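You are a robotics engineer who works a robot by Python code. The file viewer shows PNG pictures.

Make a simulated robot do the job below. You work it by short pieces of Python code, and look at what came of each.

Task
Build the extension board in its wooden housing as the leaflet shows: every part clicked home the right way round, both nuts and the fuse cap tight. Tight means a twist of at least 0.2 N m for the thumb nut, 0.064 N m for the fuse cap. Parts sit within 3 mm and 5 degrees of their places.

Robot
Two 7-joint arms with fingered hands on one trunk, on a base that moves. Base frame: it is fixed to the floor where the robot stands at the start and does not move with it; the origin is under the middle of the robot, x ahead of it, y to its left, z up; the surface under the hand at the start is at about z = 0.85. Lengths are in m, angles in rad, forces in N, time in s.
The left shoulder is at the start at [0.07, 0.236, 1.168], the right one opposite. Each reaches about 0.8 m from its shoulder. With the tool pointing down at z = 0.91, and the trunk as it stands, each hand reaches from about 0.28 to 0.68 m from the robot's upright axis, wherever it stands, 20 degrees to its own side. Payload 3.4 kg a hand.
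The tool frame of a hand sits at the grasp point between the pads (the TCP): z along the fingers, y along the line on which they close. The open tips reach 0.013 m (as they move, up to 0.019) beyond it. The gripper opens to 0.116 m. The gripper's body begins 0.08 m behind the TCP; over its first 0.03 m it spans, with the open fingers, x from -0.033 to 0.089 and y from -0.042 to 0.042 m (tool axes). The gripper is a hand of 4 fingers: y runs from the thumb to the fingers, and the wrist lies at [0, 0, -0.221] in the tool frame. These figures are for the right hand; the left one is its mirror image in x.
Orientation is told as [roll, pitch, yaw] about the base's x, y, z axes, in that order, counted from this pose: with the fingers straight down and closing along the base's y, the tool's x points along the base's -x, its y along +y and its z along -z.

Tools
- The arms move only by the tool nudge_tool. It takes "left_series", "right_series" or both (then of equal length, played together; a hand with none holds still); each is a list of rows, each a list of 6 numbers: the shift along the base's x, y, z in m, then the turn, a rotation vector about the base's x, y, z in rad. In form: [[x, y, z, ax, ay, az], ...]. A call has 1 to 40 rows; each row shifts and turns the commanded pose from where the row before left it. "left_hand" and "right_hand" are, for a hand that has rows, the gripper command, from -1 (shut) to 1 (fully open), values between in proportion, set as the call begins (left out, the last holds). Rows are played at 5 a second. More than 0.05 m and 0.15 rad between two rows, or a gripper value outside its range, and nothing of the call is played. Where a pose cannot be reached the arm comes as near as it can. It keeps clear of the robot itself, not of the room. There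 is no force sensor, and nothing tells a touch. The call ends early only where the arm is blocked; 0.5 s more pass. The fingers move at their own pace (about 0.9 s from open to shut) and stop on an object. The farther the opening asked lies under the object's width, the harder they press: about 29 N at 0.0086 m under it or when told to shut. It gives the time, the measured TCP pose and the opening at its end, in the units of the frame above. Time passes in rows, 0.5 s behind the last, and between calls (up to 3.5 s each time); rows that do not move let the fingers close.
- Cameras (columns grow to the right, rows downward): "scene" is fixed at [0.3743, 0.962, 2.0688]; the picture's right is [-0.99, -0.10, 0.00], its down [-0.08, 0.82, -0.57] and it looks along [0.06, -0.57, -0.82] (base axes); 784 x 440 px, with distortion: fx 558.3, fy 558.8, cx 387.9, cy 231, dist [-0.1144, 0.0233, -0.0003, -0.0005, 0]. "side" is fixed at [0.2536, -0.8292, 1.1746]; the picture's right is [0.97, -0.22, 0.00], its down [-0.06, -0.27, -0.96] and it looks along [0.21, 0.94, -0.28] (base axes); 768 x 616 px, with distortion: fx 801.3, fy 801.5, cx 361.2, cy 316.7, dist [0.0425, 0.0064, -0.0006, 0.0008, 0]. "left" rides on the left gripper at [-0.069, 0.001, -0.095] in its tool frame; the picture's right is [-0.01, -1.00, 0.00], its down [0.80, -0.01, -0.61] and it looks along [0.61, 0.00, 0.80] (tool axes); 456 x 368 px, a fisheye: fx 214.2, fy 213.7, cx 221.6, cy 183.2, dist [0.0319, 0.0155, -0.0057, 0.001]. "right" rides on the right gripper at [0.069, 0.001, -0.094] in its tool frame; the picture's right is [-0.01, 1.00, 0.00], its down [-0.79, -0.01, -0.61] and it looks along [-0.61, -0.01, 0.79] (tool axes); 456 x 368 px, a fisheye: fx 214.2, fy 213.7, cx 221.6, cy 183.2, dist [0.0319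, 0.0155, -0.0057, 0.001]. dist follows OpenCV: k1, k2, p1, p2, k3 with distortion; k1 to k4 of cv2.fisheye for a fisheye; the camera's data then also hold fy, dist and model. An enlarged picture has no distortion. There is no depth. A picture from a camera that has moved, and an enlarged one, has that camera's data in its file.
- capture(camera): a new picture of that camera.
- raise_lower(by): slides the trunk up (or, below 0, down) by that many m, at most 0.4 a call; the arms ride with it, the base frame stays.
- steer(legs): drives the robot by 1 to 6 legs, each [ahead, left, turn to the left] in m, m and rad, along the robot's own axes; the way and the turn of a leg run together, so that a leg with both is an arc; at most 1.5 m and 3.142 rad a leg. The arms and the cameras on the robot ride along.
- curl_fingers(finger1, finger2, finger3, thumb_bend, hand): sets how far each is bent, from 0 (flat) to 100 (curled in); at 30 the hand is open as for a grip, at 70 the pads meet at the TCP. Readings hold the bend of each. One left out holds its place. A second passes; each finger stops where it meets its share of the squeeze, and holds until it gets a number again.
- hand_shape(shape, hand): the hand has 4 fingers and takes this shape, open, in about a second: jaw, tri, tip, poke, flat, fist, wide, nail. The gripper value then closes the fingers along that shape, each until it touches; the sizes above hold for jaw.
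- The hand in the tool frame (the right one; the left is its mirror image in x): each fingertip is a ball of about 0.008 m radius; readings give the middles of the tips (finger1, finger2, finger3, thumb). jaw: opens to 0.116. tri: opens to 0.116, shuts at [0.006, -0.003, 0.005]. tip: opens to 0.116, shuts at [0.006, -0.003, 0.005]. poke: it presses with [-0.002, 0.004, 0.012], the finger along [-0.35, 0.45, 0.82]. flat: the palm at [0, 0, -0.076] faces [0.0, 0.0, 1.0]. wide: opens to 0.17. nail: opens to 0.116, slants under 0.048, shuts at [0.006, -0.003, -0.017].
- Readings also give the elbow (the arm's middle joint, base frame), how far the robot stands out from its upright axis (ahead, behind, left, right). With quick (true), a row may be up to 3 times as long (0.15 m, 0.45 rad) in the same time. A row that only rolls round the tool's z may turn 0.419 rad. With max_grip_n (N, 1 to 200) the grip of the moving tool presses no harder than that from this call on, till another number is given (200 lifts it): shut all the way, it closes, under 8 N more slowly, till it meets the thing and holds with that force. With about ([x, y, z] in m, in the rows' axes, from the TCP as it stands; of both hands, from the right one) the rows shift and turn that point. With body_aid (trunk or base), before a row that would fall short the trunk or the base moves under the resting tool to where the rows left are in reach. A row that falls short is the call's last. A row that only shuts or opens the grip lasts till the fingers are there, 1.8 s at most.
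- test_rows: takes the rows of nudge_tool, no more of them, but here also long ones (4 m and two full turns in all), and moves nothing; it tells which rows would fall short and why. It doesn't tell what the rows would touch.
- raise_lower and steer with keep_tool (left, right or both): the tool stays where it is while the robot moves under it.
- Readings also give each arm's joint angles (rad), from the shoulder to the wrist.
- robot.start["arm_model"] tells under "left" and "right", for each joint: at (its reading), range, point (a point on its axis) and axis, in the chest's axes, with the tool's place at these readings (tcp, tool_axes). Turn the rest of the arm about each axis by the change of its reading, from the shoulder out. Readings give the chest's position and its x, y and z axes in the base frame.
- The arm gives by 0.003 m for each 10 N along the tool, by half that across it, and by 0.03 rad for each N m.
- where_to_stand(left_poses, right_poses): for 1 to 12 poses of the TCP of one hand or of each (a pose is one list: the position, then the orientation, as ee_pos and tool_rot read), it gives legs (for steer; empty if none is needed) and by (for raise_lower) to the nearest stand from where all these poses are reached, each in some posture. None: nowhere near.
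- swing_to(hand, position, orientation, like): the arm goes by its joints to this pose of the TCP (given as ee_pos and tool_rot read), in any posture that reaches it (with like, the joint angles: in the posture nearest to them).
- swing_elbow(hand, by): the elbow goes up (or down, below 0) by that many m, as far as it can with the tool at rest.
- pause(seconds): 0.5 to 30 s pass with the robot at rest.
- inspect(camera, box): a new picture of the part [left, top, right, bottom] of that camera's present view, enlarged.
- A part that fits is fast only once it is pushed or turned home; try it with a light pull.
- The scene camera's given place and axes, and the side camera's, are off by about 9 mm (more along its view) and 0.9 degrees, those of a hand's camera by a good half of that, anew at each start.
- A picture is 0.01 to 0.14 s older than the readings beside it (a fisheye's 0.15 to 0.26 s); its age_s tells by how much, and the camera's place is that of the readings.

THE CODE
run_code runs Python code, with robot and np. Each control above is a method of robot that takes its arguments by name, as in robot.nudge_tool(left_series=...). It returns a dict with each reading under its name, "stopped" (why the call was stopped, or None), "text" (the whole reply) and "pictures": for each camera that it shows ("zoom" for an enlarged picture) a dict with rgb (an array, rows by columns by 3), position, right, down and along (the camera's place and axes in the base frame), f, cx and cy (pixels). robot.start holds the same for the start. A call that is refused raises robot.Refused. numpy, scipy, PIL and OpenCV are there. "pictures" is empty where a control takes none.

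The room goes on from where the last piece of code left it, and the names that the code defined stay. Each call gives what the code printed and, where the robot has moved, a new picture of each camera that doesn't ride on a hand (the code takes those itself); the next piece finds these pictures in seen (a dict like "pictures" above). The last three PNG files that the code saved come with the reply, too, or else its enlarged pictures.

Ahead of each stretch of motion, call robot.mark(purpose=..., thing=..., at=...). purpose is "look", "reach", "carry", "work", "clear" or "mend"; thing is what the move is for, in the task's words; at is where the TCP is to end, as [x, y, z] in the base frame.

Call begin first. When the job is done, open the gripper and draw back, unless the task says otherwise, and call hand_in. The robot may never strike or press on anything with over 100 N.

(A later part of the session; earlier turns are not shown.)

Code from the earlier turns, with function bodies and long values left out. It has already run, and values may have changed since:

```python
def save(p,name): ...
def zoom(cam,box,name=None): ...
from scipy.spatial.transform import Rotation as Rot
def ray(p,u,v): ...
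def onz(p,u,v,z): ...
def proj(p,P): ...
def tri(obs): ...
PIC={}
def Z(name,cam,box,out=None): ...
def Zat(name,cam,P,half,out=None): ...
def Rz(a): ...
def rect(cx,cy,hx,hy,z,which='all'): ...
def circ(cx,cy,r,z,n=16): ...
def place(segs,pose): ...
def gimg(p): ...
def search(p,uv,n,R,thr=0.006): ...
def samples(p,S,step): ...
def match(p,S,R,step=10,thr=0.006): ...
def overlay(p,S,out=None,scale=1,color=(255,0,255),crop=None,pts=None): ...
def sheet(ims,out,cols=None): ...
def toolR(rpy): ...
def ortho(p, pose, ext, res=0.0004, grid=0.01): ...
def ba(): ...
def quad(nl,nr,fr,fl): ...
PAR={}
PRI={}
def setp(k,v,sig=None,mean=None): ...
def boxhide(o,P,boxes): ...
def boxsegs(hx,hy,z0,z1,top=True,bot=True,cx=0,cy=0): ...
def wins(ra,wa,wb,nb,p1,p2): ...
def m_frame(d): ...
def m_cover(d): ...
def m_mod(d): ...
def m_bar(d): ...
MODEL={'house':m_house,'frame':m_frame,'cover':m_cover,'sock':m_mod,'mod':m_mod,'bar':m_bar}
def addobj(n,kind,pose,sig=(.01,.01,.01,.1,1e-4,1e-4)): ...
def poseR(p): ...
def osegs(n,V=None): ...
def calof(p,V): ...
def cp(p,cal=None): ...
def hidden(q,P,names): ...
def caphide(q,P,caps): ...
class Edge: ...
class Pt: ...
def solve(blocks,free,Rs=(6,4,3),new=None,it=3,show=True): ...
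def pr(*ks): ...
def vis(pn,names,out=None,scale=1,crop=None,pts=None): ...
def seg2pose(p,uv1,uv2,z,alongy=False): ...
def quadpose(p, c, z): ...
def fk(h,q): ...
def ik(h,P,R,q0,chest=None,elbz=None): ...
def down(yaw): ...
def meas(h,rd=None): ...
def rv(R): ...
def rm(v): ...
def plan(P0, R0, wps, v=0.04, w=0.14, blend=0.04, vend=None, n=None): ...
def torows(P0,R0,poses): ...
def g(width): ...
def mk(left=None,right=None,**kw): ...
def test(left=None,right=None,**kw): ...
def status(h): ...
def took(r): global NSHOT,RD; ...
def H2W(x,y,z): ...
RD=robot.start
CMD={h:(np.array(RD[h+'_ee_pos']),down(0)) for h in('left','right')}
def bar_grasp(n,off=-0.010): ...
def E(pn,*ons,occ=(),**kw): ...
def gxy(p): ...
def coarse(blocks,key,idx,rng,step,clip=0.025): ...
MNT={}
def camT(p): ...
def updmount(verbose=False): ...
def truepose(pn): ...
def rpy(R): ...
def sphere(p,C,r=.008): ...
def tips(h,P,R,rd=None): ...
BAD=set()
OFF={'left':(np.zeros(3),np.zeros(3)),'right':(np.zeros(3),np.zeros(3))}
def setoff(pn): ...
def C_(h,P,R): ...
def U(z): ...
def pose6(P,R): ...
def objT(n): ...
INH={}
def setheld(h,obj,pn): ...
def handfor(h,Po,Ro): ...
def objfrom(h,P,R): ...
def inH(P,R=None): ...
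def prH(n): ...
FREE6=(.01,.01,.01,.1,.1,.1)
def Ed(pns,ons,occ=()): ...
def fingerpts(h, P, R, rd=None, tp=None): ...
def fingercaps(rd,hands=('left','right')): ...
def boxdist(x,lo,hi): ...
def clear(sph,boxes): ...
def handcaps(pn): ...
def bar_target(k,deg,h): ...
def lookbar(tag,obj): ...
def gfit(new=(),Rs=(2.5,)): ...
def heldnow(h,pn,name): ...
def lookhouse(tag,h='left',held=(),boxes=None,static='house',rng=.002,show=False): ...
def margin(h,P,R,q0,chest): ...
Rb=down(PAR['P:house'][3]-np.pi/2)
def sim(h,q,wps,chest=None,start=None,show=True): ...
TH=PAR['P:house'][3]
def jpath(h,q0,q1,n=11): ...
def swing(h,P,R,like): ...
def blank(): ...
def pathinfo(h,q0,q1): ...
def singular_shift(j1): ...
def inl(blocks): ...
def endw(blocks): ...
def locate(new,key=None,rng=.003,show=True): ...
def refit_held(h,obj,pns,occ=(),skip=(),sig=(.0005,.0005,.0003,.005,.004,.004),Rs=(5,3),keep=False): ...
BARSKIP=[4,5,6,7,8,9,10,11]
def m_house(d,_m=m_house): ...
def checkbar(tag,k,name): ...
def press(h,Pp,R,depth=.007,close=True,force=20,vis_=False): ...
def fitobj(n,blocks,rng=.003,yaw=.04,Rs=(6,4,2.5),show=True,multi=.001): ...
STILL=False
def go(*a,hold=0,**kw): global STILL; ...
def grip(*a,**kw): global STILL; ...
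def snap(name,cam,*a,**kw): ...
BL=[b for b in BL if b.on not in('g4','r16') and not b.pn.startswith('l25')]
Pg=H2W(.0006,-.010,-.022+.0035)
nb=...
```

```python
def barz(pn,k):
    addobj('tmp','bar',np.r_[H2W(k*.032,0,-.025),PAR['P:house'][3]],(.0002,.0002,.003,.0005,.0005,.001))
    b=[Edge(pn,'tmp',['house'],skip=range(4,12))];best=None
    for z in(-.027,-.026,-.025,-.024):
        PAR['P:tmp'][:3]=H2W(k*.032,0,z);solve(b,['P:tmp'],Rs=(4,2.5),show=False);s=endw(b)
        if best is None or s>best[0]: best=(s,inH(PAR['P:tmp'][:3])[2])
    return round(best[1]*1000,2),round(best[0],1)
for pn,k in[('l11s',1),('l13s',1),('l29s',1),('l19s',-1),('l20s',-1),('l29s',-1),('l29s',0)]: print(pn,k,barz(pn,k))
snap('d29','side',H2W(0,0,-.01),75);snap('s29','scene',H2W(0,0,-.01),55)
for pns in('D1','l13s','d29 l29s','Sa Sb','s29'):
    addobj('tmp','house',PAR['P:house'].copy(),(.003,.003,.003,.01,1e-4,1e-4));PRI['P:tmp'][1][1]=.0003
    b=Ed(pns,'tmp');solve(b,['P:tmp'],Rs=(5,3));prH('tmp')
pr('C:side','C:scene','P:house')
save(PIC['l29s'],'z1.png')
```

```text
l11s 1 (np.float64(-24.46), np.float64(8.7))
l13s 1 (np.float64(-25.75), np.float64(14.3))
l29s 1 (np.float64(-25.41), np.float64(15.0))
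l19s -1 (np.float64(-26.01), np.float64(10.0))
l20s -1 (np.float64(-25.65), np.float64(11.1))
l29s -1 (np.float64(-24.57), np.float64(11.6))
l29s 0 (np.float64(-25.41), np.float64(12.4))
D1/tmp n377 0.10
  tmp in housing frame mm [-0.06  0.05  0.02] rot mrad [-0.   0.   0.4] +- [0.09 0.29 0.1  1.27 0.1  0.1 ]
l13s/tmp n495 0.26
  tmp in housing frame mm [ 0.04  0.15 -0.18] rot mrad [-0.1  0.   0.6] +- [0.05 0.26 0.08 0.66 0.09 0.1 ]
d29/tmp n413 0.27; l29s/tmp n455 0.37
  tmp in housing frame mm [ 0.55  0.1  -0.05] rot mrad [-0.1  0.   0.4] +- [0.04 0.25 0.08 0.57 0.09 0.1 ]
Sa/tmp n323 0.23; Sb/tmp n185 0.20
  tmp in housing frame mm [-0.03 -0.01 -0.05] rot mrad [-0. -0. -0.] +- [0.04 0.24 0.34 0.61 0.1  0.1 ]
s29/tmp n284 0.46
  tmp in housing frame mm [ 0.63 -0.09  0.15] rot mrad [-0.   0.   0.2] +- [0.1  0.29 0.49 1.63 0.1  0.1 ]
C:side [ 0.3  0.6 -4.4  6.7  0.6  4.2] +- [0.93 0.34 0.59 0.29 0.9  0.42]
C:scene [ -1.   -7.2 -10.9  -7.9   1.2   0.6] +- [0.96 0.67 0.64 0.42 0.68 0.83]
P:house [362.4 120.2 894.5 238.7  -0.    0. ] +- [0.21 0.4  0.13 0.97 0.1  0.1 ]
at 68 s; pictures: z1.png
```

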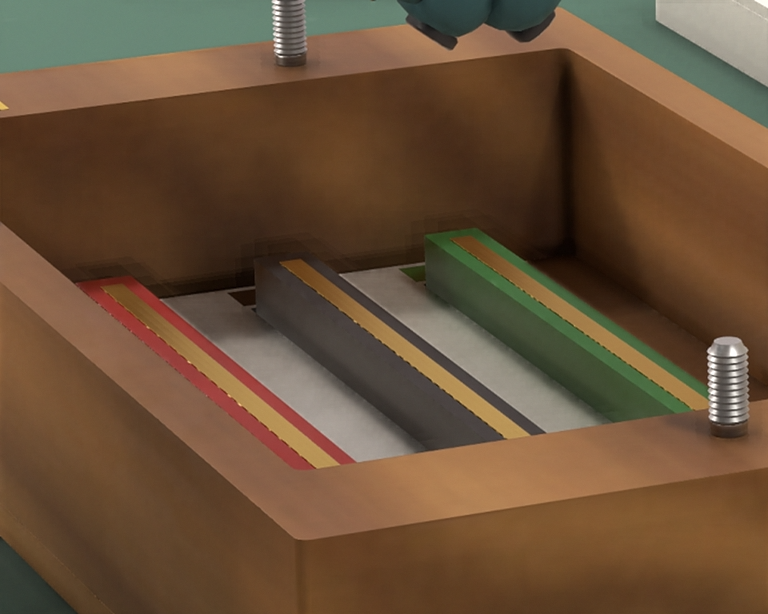

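```python
HN='house'
def H2W(x,y,z):
    p=PAR['P:'+HN];return p[:3]+Rz(p[3])@np.array([x,y,z])
def inH(P,R=None):
    p=PAR['P:'+HN];Rh=Rz(p[3]);x=(np.array(P)-p[:3])@Rh
    return x if R is None else (x,Rot.from_matrix(Rh.T@R).as_euler('xyz'))
def HY(): return PAR['P:'+HN][3]
# drop the later housing views from the calibration set (the housing may have moved in them)
late=lambda pn:(pn[0]=='l' and pn[1:3].isdigit() and int(pn[1:3])>=14)
BL=[b for b in BL if not(late(b.pn) and b.on=='house')]
for k in list(PAR):
    if k.startswith('S:left') and int(k[6:])>=24: BAD.add(k[2:])
gfit();updmount(True)
addobj('h2','house',PAR['P:house'].copy(),(.002,.002,.0001,.005,1e-4,1e-4))
bars=[]
for k,n in((1,'gS'),(0,'bS'),(-1,'rS')): addobj(n,'bar',np.r_[H2W(k*.032+.0006,0,-.026),HY()],(.001,.001,.003,.005,.01,.005));bars.append(n)
new=Ed('d29 l29s s29 l29t','h2',bars);solve(new,['P:h2'],Rs=(5,3));prH('h2')
hb=Ed('l29a l29b l29c l29d l29e','h2',bars);locate(hb,rng=.001)
solve(new+hb,['P:h2','S:'+PIC['l29a']['shot']],Rs=(2.5,));prH('h2');HN='h2'
for k,n in((1,'gS'),(0,'bS'),(-1,'rS')):
    addobj(n,'bar',np.r_[H2W(k*.032,0,-.0255),HY()],(.0005,.0005,.003,.003,.01,.005))
    nb=[Edge(p,n,['h2']+[b for b in bars if b!=n],skip=range(4,12)) for p in['l29a','l29b','l29e','l29s','l29t','d29']];fitobj(n,nb,rng=0,Rs=(4,3),show=False);prH(n)
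vis('l29s',bars+['h2'],'z1.png')
```

```text
left 6 mount [-70.9544  -1.9571 -96.9638] sd [0.6129 0.5837 0.4789] rot sd [1.0284 1.2253 0.9887]
right 1 mount [ 63.8392   0.4282 -88.425 ] sd [0. 0. 0.] rot sd [0. 0. 0.]
d29/h2 n353 0.21; l29s/h2 n358 0.24; s29/h2 n235 0.44; l29t/h2 n290 0.42
  h2 in housing frame mm [ 0.57 -0.02 -0.03] rot mrad [-0.1  0.  -0.1] +- [0.03 0.08 0.03 0.46 0.09 0.1 ]
l29a/h2 n252 0.13; l29b/h2 n118 0.34; l29c/h2 n140 0.11; l29d/h2 n103 0.10; l29e/h2 n89 0.14
S:left44 [-0.6 -1.   0.5  1.  -0.6 -1.5] +- [0.3  0.17 0.04 0.73 1.31 1.03]
d29/h2 n353 0.21; l29s/h2 n358 0.24; s29/h2 n231 0.42; l29t/h2 n285 0.42; l29a/h2 n252 0.14; l29b/h2 n118 0.34; l29c/h2 n140 0.10; l29d/h2 n103 0.10; l29e/h2 n89 0.14
  h2 in housing frame mm [ 0.57 -0.01 -0.03] rot mrad [-0.1  0.  -0.1] +- [0.03 0.08 0.02 0.45 0.09 0.1 ]
  gS in housing frame mm [ 31.96  -0.02 -25.64] rot mrad [-1.8 -0.9  1. ] +- [0.03 0.09 0.04 0.54 0.87 3.86]
  bS in housing frame mm [ -0.06   0.   -25.62] rot mrad [ 0.   6.3 -3.8] +- [0.03 0.09 0.04 0.49 0.84 4.15]
  rS in housing frame mm [-32.05   0.03 -25.69] rot mrad [-1.5  0.1 -1.5] +- [0.03 0.08 0.03 0.46 0.78 4.08]
at 68 s; pictures: z1.png
```

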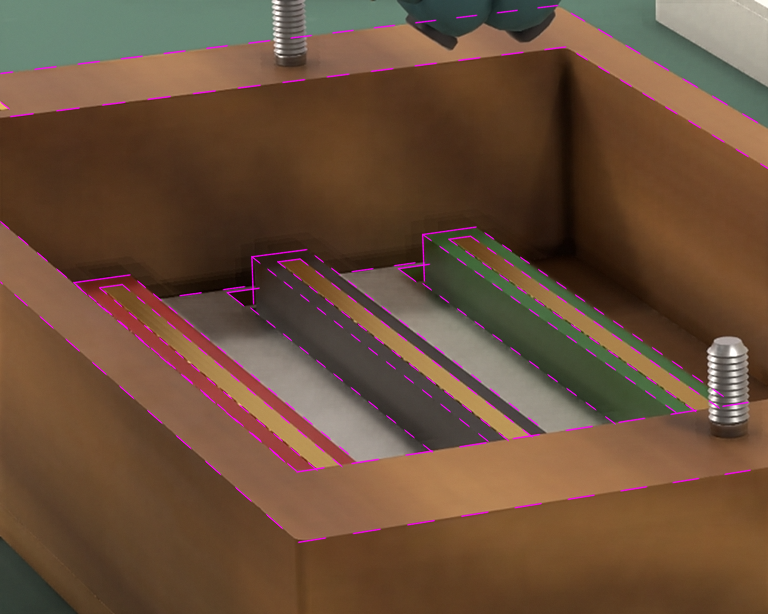

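```python
def m_cyl(d):
    r,h,r2,h2,ri=d
    return circ(0,0,r,0,24)+circ(0,0,r,-h,24)+circ(0,0,r2,-h-h2,24)+circ(0,0,ri,0,12),[]
MODEL['nut']=m_cyl;setp('D:nut',[.012,.007,.007,.003,.0035],.001)
snap('dn2','side',PAR['X:nut2'],22);snap('dst','side',H2W(0,-.115,.007),22);snap('dfu','side',PAR['X:fuse']-U(.008),22);snap('scap','scene',[.457,.2,.856],14)
addobj('nut2','nut',np.r_[PAR['X:nut2'],0]);addobj('nut1','nut',np.r_[PAR['X:nut1'],0]);print(PAR['X:nut2'],PAR['X:nut1'],PAR['X:fuse'],inH(PAR['X:studR']),inH(PAR['X:studL']))
def zgrid(p,P,hw=.015,zs=np.arange(-.012,.0121,.002)):
    # a vertical ruler through P, facing the camera
    r=np.array(p['right']);return [(P+U(z)-r*hw,P+U(z)-r*(hw-.002)) for z in zs]+[(P+U(z)+r*hw,P+U(z)+r*(hw-.002)) for z in zs]
sheet([overlay(PIC['dn2'],list(osegs('nut2'))[::2]),overlay(PIC['dst'],zgrid(PIC['dst'],H2W(0,-.115,0),.006,np.arange(0,.0161,.002)))],'z1.png')
sheet([overlay(PIC['dfu'],zgrid(PIC['dfu'],np.r_[PAR['X:fuse'][:2],.8495],.006,np.arange(0,.0261,.002))),PIC['scap']['rgb']],'z2.png')
print([PIC[n]['f'] for n in('dn2','dst','dfu','scap')])
```

```text
[0.313  0.5044 0.8597] [0.2858 0.3969 0.8596] [0.4541 0.5282 0.8721] [-0.0004 -0.1138  0.0133] [0.0136 0.1143 0.0128]
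[11198.8, 11190.2, 11190.2, 7915.0]
at 68 s; pictures: z1.png, z2.png
```

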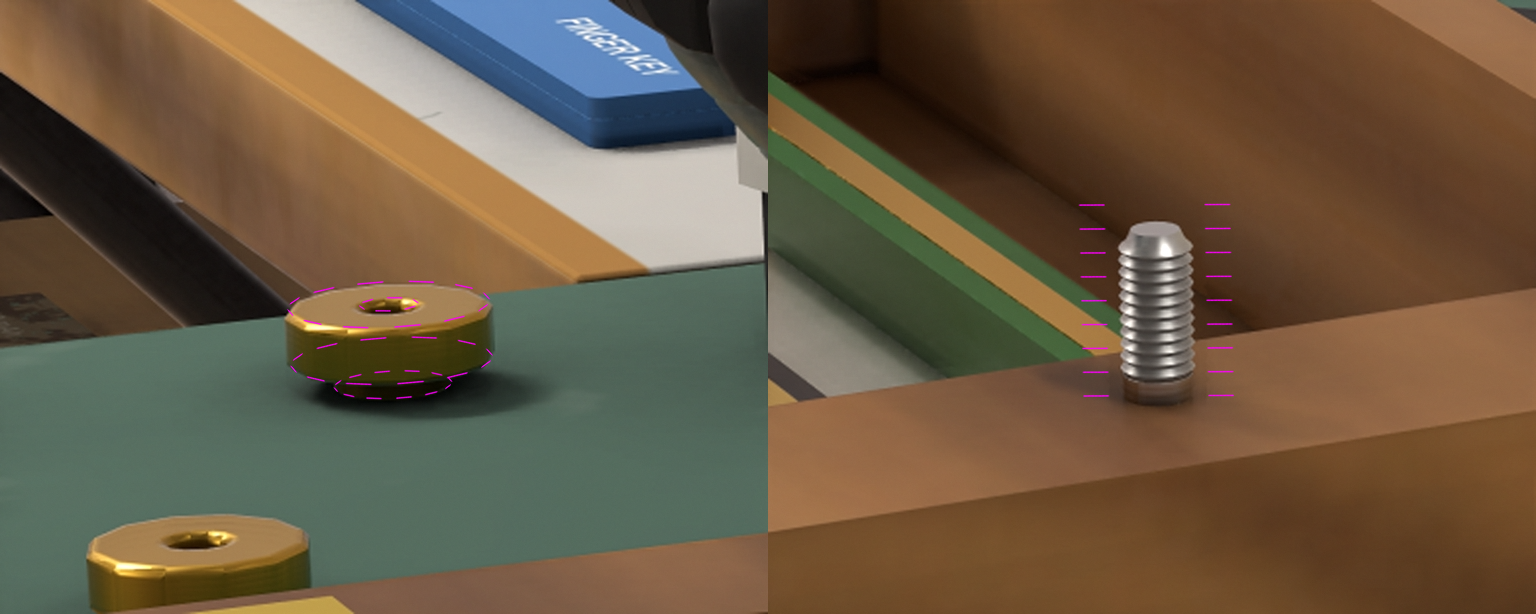

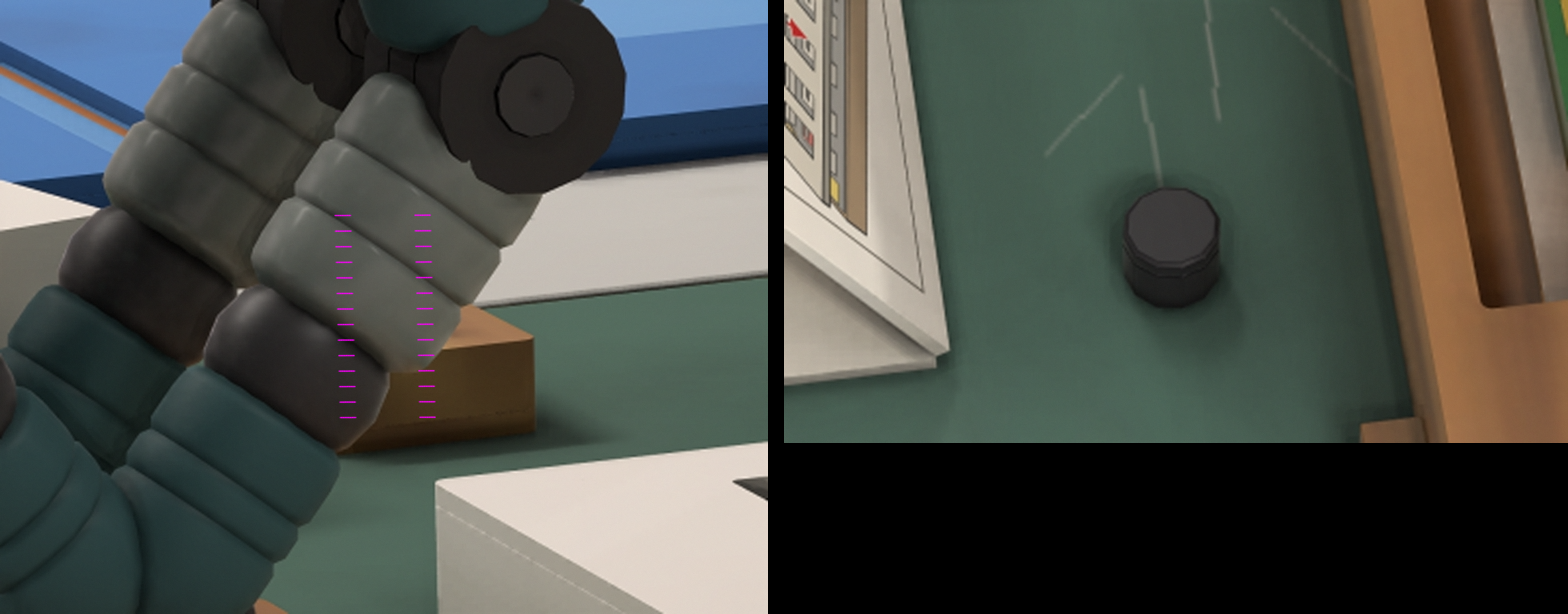

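```python
def shape(h,s):
    global STILL
    r=robot.hand_shape(shape=s,hand=h);took(r);STILL=True;print(s,r[h+'_width'],r[h+'_fingertips'])
Pf=PAR['P:frame'][:3].copy();Pf[2]=0.8598;Rf=down(PAR['P:frame'][3]+np.pi/2)
robot.mark(purpose='reach',thing='grey frame',at=Pf.tolist())
shape('right','wide')
Pn=PAR['P:nut1'][:3]+U(.09)
wl=[(np.r_[H2W(0,.1,0)[:2],.96],None),(Pn,Rb)];wr=[(Pf+U(.035),Rf)]
test(left=wl,right=wr)
go(left=wl,right=wr,rg=2*.150/.17-1,hold=1)
print(RD['right_fingertips'])
ns=lookhouse('r2',h='right',boxes=[[110,0,230,110],[220,0,340,110],[120,110,230,220],[215,110,330,220],[150,200,300,330]],static='frame h2',rng=.003)
sheet([vis(n,['frame','h2']) for n in ns[1:5]],'z1.png',2)
```

```text
wide 0.1701 [[0.0195, 0.094, -0.0138], [-0.0193, 0.0932, -0.0129], [-0.0186, -0.0939, -0.0129], [0.0188, -0.094, -0.0133]]
10 rows: every row is in reach
left fingertips at the last pose, as now bent (base frame): [[0.296, 0.381, 0.948], [0.288, 0.418, 0.948], [0.277, 0.415, 0.948], [0.286, 0.379, 0.948]]
right fingertips at the last pose, as now bent (base frame): [[0.322, -0.214, 0.909], [0.313, -0.177, 0.909], [0.496, -0.133, 0.909], [0.505, -0.17, 0.909]]
  left t=71.6 [0.2844 0.3997 0.9508] [-0.002  0.003 -1.332] w 0.0003 meas-cmd [-1.4  2.8  1.2] [2.4 2.7 1.4]
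    q [ 1.25  1.48 -1.3   2.22 -1.62  1.56 -2.4 ] elb [0.0056, 0.5209, 1.1795]
  right t=71.6 [ 0.4078 -0.1744  0.8975] [ 0.    -0.001  1.809] w 0.153 meas-cmd [-1.5  1.2  2.7] [ 1.   0.2 -0.2]
    q [ 1.25  1.32 -1.49  2.28  1.36 -1.45 -2.18] elb [0.2672, -0.4448, 1.1621]
[[0.0196, 0.0832, -0.0058], [-0.0199, 0.0836, -0.0064], [-0.0192, -0.0825, -0.0056], [0.0189, -0.0825, -0.0057]]
 fit [0.64 0.59 0.48 0.34 0.18 0.22] [ 0.  -0.7 -0.   0.7 -0.6 -1.2]
 true right [ 0.4072 -0.1749  0.8961] [0.0004 0.0018 1.8067] true-cmd [-2.16  0.76  1.26] [-1.9  0.  -2.5]
at 72 s; pictures: scene, side, z1.png
```

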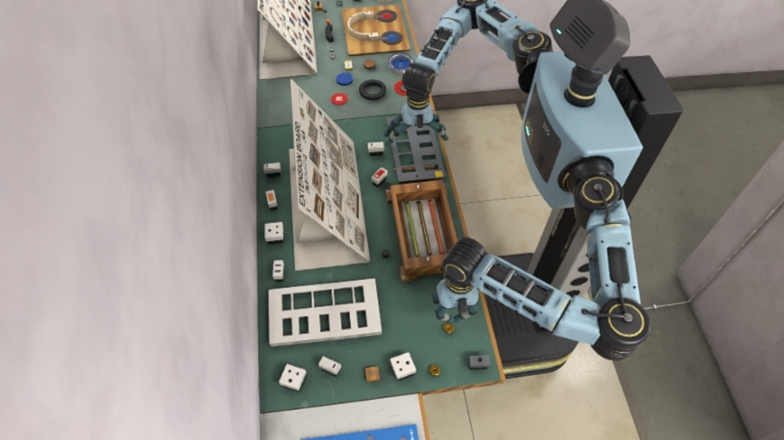

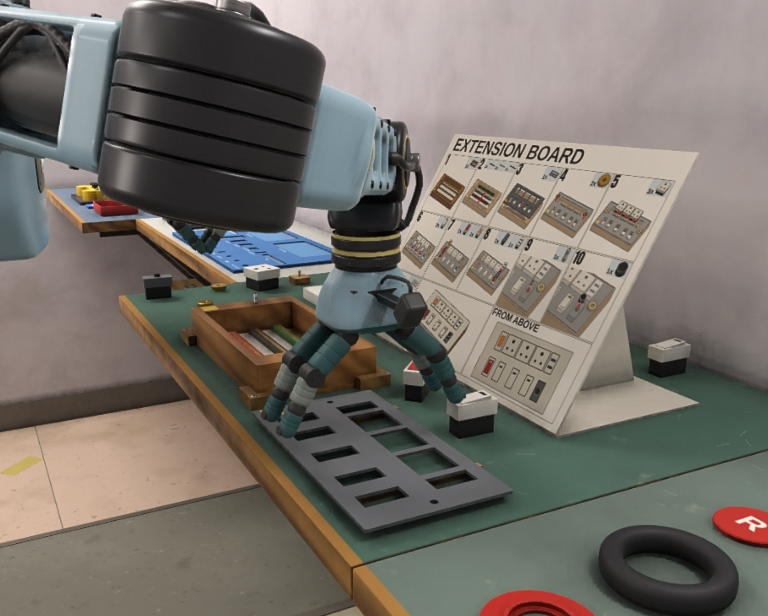

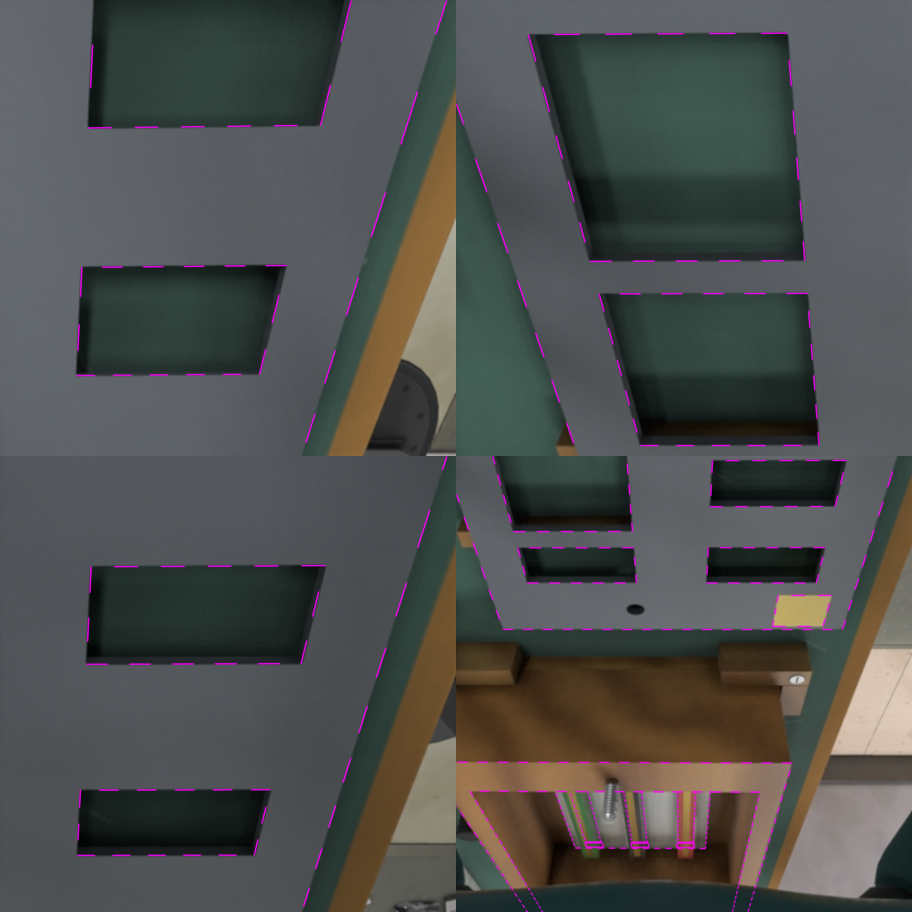

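```python
P,R=truepose('r2a');T=tips('right',P,R)
snap('dr2a','side',T[[0,1]].mean(0),28);snap('dr2b','side',T[[2,3]].mean(0),28)
sheet([overlay(PIC[n],sum([sphere(PIC[n],c) for c in T],[])) for n in('dr2a','dr2b')],'z1.png')
Fp=PAR['P:frame'];print((PAR['P:sw3'][:3]-Fp[:3])@Rz(Fp[3]),(P-Fp[:3])@Rz(Fp[3]),PIC['dr2a']['f'])
```

```text
[0.1167 0.0042 0.024 ] [-0.0019  0.0012  0.0356] 8793.3
at 72 s; pictures: z1.png
```

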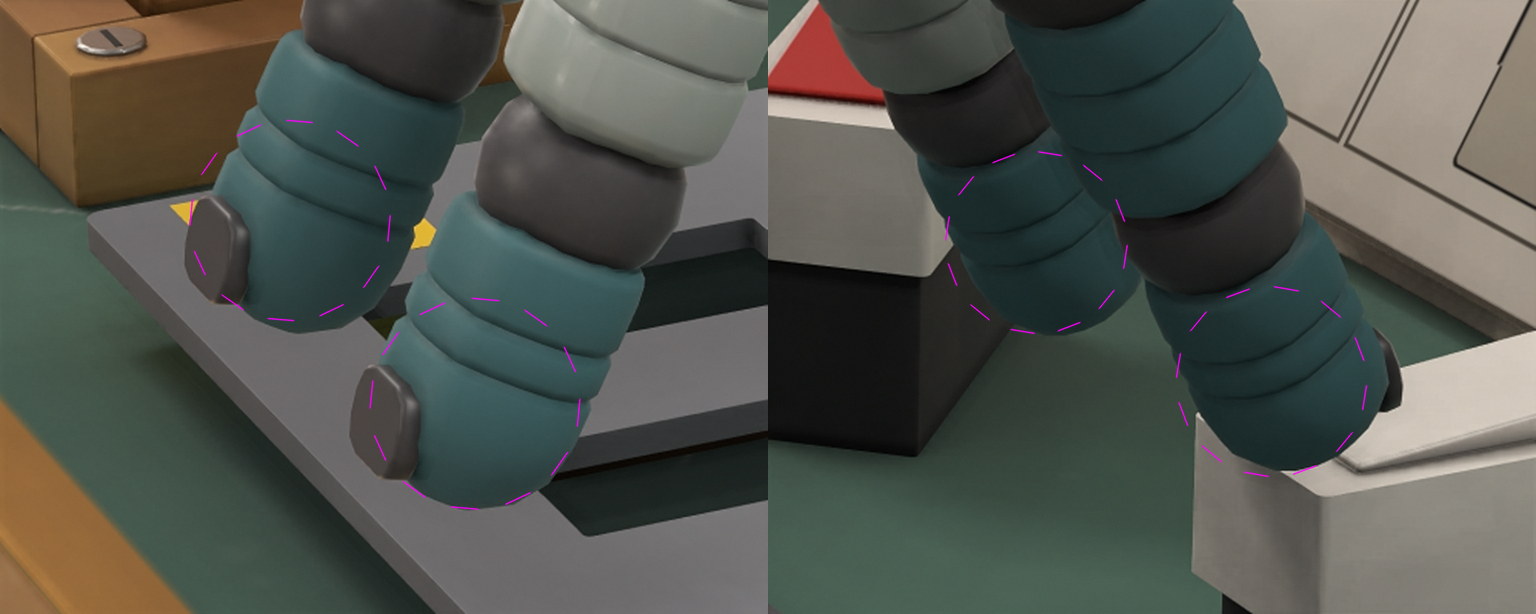

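```python
MNT['right']=(MNT['right'][0]+[0,.001,0],MNT['right'][1]);setoff('r2a')
Pf[2]=.8595
go(right=[C_('right',Pf,Rf)],rg=2*.1425/.17-1,v=.015,pre=1,hold=2)
print(RD['right_fingertips'])
ns=lookhouse('r3',h='right',boxes=[[110,0,230,110],[220,0,340,110],[120,110,230,220],[215,110,330,220],[150,200,300,330]],static='frame',rng=.002)
P,R=truepose('r3a');T=tips('right',P,R);print((T-Fp[:3])@Rz(Fp[3])*1000)
snap('dr3a','side',T[[0,1]].mean(0),28);snap('dr3b','side',T[[2,3]].mean(0),28)
sheet([overlay(PIC[n],sum([sphere(PIC[n],c) for c in T],[])) for n in('dr3a','dr3b')],'z1.png')
```

```text
true right [ 0.4081 -0.1746  0.8961] [0.0004 0.0018 1.8067] true-cmd [-1.19  0.99  1.26] [-1.9  0.  -2.5]
  right t=73.4 [ 0.4095 -0.1745  0.859 ] [ 0.    -0.002  1.809] w 0.142 meas-cmd [-1.   2.1  0.8] [ 0.1  0.5 -2.8]
    q [ 1.18  1.29 -1.54  2.23  1.28 -1.37 -2.19] elb [0.2715, -0.4402, 1.1499]
[[0.0182, 0.0787, -0.003], [-0.0189, 0.0789, -0.0041], [-0.0194, -0.0789, -0.0027], [0.0187, -0.0802, -0.0042]]
 fit [1.06 0.67 0.64 0.77 0.14] [ 0.7 -0.2 -1.7  2.  -0.5 -1.4]
 true right [ 0.4101 -0.1756  0.8605] [0.0019 0.0019 1.8072] true-cmd [-0.47  1.07  2.22] [-4.1  1.4 -4.6]
[[-78.0134 -18.1225   3.1578]
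 [-78.1342  18.9798   4.1878]
 [ 79.6636  19.1486   2.4913]
 [ 80.8872 -18.9511   4.0611]]
at 73 s; pictures: scene, side, z1.png
```

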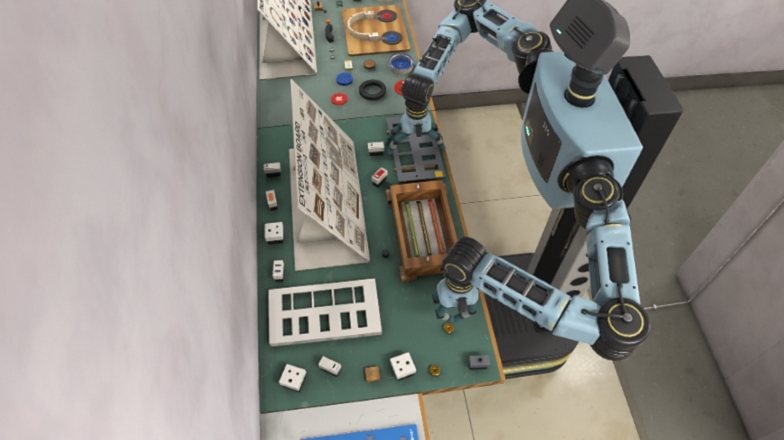

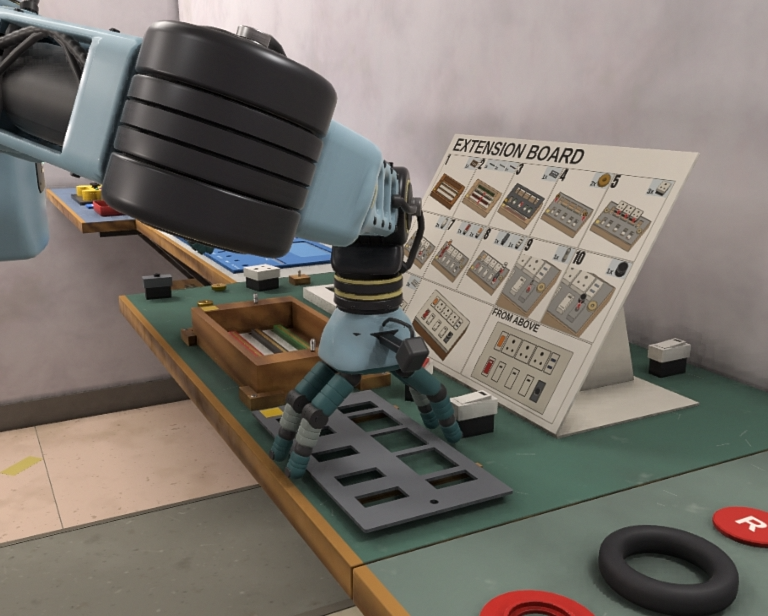

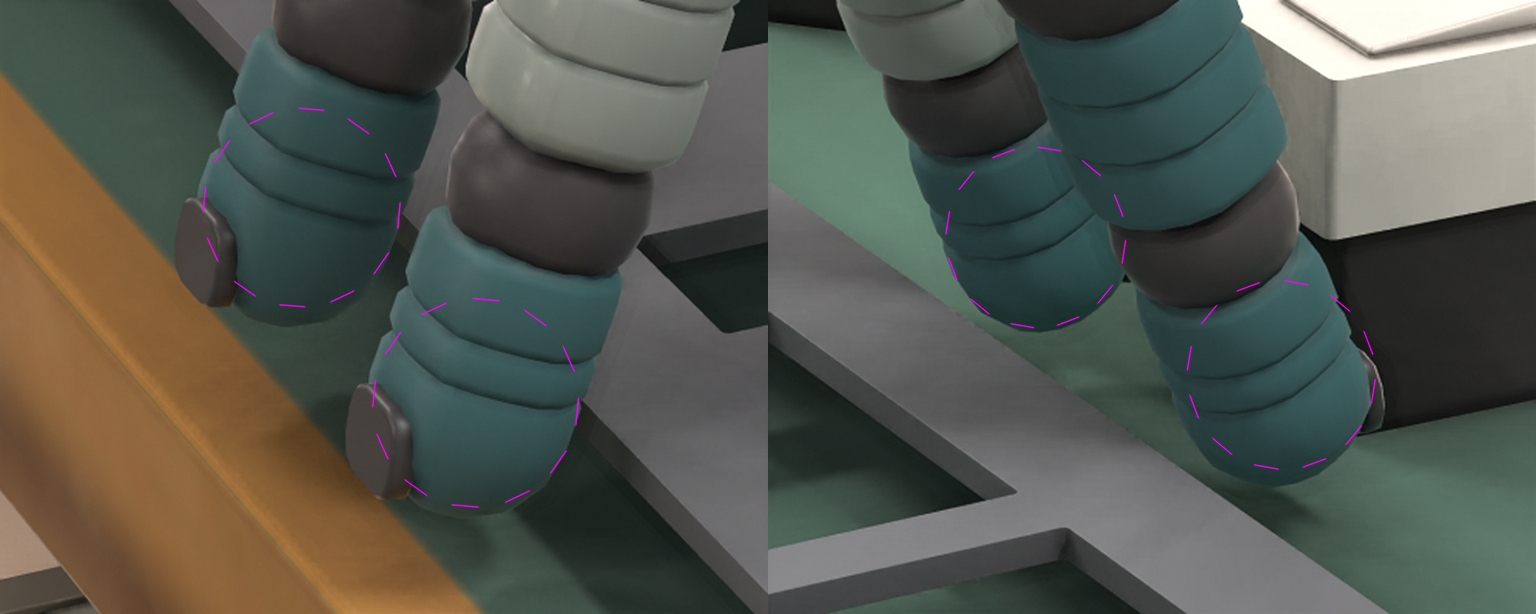

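```python
go(right=[(CMD['right'][0]-U(.001)+Rz(TH)@[-.0005,0,0],None)],hold=1)
grip('right',-1,force=15);print(RD['right_fingertips'])
robot.mark(purpose='carry',thing='grey frame',at=H2W(0,0,.008).tolist())
go(right=[(CMD['right'][0]+U(.02),None)],v=.01,hold=1);print(RD['right_fingertips'])
snap('dr4','side',Fp[:3]+U(.03),110,'z1.png');snap('r4','right',out='z2.png')
```

```text
right t=74.3 [ 0.4098 -0.175   0.86  ] [ 0.    -0.001  1.809] w 0.142 meas-cmd [-0.2  1.7  2.8] [-0.9  0.2 -2.8]
    q [ 1.18  1.3  -1.54  2.23  1.27 -1.37 -2.19] elb [0.2733, -0.4411, 1.1498]
  right t=75.3 [ 0.4081 -0.1756  0.8617] [ 0.    -0.001  1.809] w 0.135 meas-cmd [-1.9  1.1  4.5] [-0.9  0.2 -2.8]
[[0.0188, 0.0722, -0.0004], [-0.0185, 0.0726, -0.0004], [-0.0192, -0.0732, 0.0001], [0.0192, -0.0726, 0.0003]]
  right t=76.8 [ 0.4094 -0.1751  0.8794] [ 0.    -0.001  1.809] w 0.036 meas-cmd [-0.6  1.6  2.2] [-0.9  0.2 -2.8]
    q [ 1.21  1.31 -1.5   2.25  1.32 -1.41 -2.19] elb [0.271, -0.444, 1.1549]
[[0.0186, 0.0173, 0.0038], [-0.0194, 0.0182, 0.004], [-0.0192, -0.0174, 0.0038], [0.0194, -0.0332, 0.0052]]
at 78 s; pictures: scene, side, z1.png, z2.png
```

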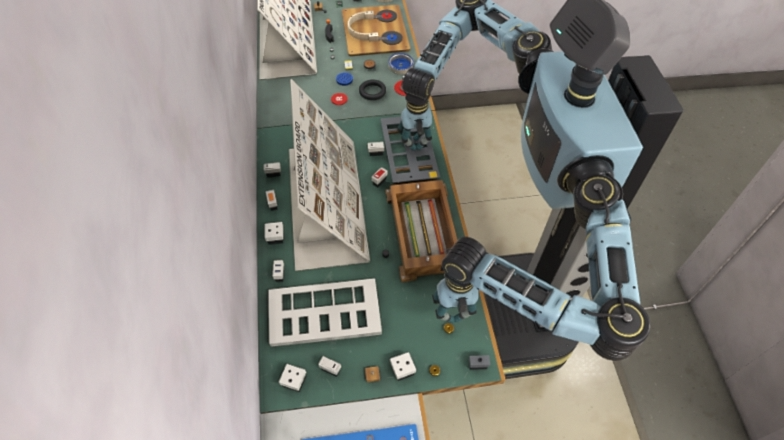

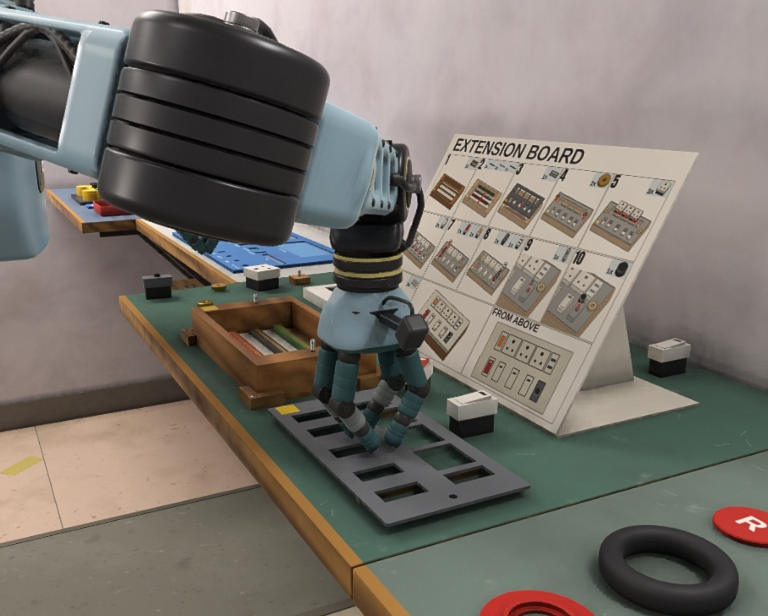

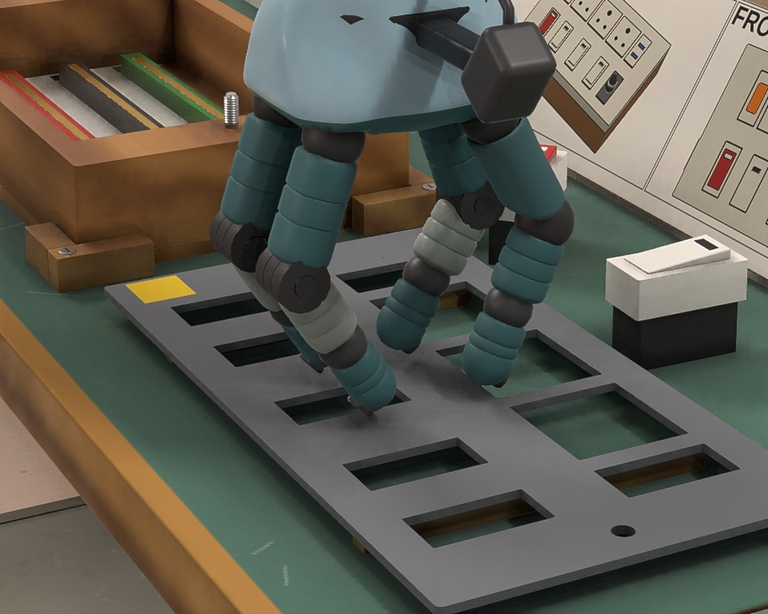

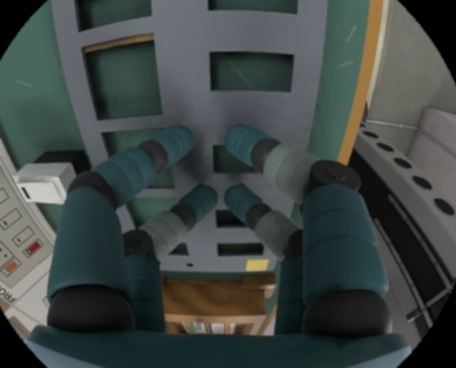

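```python
snap('s5','scene',Fp[:3],42);snap('d5','side',Fp[:3],110);snap('d5b','side',Fp[:3]+Rz(TH)@[.015,-.08,0],60)
addobj('f2','frame',np.r_[Fp[:3]+Rz(TH)@[.015,0,0],Fp[3]],(.02,.02,.0005,.1,.002,.002))
nb=Ed('s5 d5 d5b','f2');coarse(nb,'P:f2',(0,1,3),(.008,.008,.04),(.001,.001,.008));fitobj('f2',nb,rng=.001,yaw=.005);pr('P:f2','P:frame')
addobj('tmp','mod',PAR['P:sw3'].copy());b=Ed('d5','tmp');solve(b,['P:tmp'],Rs=(4,3));pr('P:tmp','P:sw3')
sheet([vis('s5',['f2','sw3','redsw'])],'z1.png')
```

```text
s5/f2 n292 0.11; d5/f2 n439 0.21; d5b/f2 n453 0.29
P:f2 [ 426.2 -171.3  860.5  244.9    0.1   -0.1] +- [0.04 0.07 0.04 0.54 0.36 0.45]
P:frame [ 409.3 -175.6  860.5  238.4    0.    -0. ] +- [0.38 0.43 0.16 1.03 0.1  0.1 ]
d5/tmp n75 0.21
P:tmp [ 521.8 -143.6  884.4  219.1   -0.    -0. ] +- [0.78 1.96 0.88 6.97 0.1  0.1 ]
P:sw3 [ 521.7 -144.   884.5  204.5   -0.    -0. ] +- [0.36 0.47 0.15 2.55 0.1  0.1 ]
at 78 s; pictures: z1.png
```

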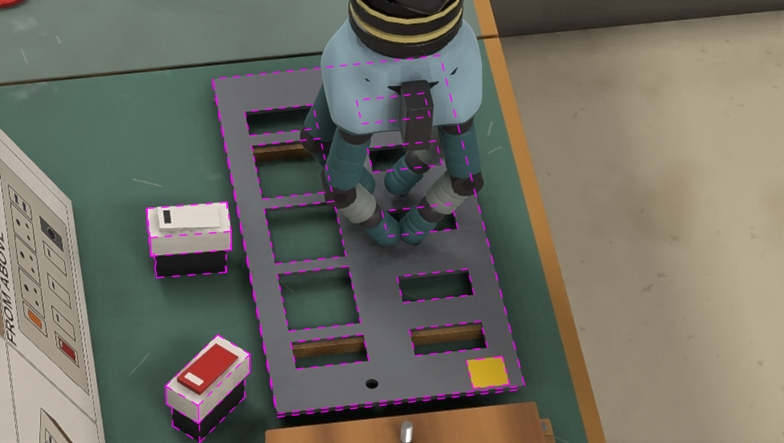

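```python
F2=PAR['P:f2'];Pf=F2[:3]+Rz(F2[3])@[-.0275,-.0185,0];Pf[2]=.8633;Rf=down(F2[3]+np.pi/2)
robot.mark(purpose='mend',thing='grey frame',at=Pf.tolist())
OFF['right']=(np.array([-.0008,.001,.0012]),OFF['right'][1])
go(right=[C_('right',Pf+U(.022),Rf)],rg=2*.093/.17-1,v=.01,hold=2);print(RD['right_fingertips'])
go(right=[C_('right',Pf,Rf)],v=.012,hold=2)
ns=lookhouse('r5',h='right',boxes=[[110,0,230,110],[220,0,340,110],[150,110,300,260],[150,200,300,330]],static='f2',rng=.002)
P,R=truepose('r5a');T=tips('right',P,R);print((T-F2[:3])@Rz(F2[3])*1000)
snap('dr3a','side',T[[0,1]].mean(0),28);snap('dr3b','side',T[[2,3]].mean(0),28)
sheet([overlay(PIC[n],sum([sphere(PIC[n],c) for c in T],[])) for n in('dr3a','dr3b')],'z1.png')
```

```text
right t=79.2 [ 0.405  -0.1965  0.8856] [ 0.    -0.002  1.816] w 0.0937 meas-cmd [0.2 0.4 1.5] [-2.2  1.9 -4.3]
    q [ 1.21  1.4  -1.49  2.29  1.34 -1.4  -2.25] elb [0.2535, -0.4577, 1.1649]
[[0.0185, 0.0545, 0.0054], [-0.0191, 0.055, 0.0053], [-0.0192, -0.0537, 0.0049], [0.0188, -0.0547, 0.0056]]
  right t=80.3 [ 0.4037 -0.1954  0.8632] [0.002 0.    1.816] w 0.0937 meas-cmd [-1.1  1.5  1.1] [-4.6  3.3 -4.3]
    q [ 1.17  1.38 -1.52  2.26  1.29 -1.36 -2.25] elb [0.2555, -0.4555, 1.1589]
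 fit [0.52 0.76 0.25 0.26] [-0.7 -0.2 -1.2  0.1  0.7  1.2]
 true right [ 0.4051 -0.1963  0.864 ] [0.0034 0.002  1.8155] true-cmd [0.26 0.6  1.93] [-6.9  4.2 -4.8]
[[-82.1834 -37.3441  -0.7513]
 [-80.8763  -0.2443  -0.7285]
 [ 27.1214   0.0342  -1.5976]
 [ 28.112  -37.9673  -2.2266]]
at 80 s; pictures: scene, side, z1.png
```

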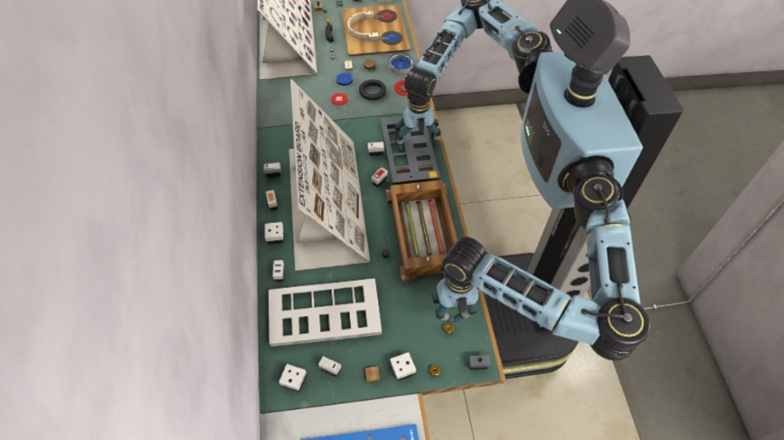

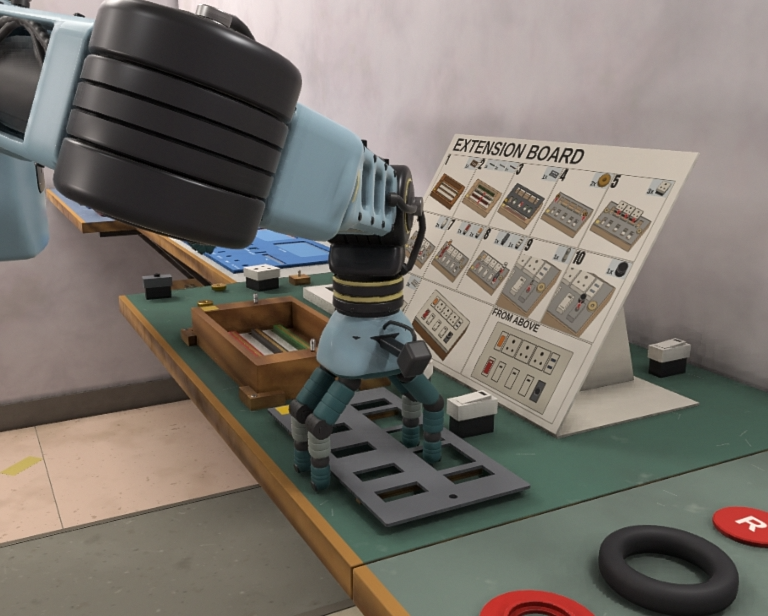

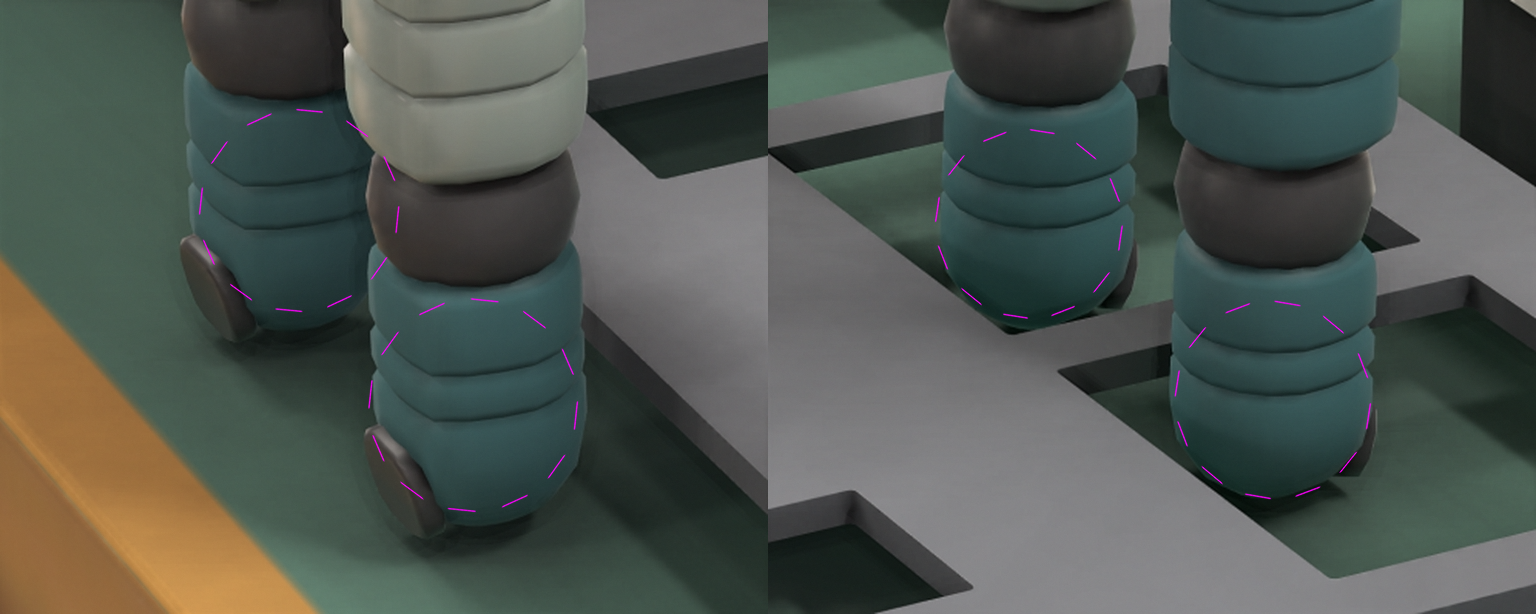

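```python
MNT['right']=(MNT['right'][0]+[0,0,-.0008],MNT['right'][1]);setoff('r5a')
grip('right',-1,force=20);print(RD['right_fingertips'])
robot.mark(purpose='carry',thing='grey frame',at=H2W(-.0275,-.0185,.012).tolist())
go(right=[(CMD['right'][0]+U(.008),None)],v=.004,hold=1);print(RD['right_fingertips'])
snap('d6','side',F2[:3],110,'z1.png');snap('s6','scene',F2[:3],42)
addobj('f3','frame',F2+[0,0,.007,0,0,0],FREE6)
nb=Ed('s6 d6','f3');fitobj('f3',nb,rng=.002,yaw=.01,Rs=(10,6,3));pr('P:f3')
```

```text
true right [ 0.4051 -0.1963  0.8632] [0.0034 0.002  1.8155] true-cmd [0.26 0.6  1.13] [-6.9  4.2 -4.8]
  right t=81.8 [ 0.4037 -0.1954  0.863 ] [0.002 0.    1.816] w 0.0733 meas-cmd [-1.1  1.5  0.9] [-4.6  3.3 -4.3]
[[0.0188, 0.0458, 0.0051], [-0.0193, 0.046, 0.0053], [-0.0189, -0.0452, 0.005], [0.0197, -0.045, 0.0037]]
  right t=83.3 [ 0.4033 -0.1957  0.8706] [0.002 0.    1.816] w 0.0733 meas-cmd [-1.5  1.2  0.5] [-4.6  3.3 -4.3]
    q [ 1.18  1.39 -1.51  2.27  1.31 -1.37 -2.25] elb [0.2541, -0.4544, 1.1605]
[[0.0188, 0.0458, 0.0051], [-0.0193, 0.046, 0.0053], [-0.0189, -0.0452, 0.005], [0.0197, -0.045, 0.0037]]
s6/f3 n319 0.17; d6/f3 n373 0.09
P:f3 [ 425.9 -171.6  868.1  242.2   -8.4   -1.5] +- [0.06 0.08 0.04 0.77 0.51 0.85]
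at 83 s; pictures: scene, side, z1.png
```

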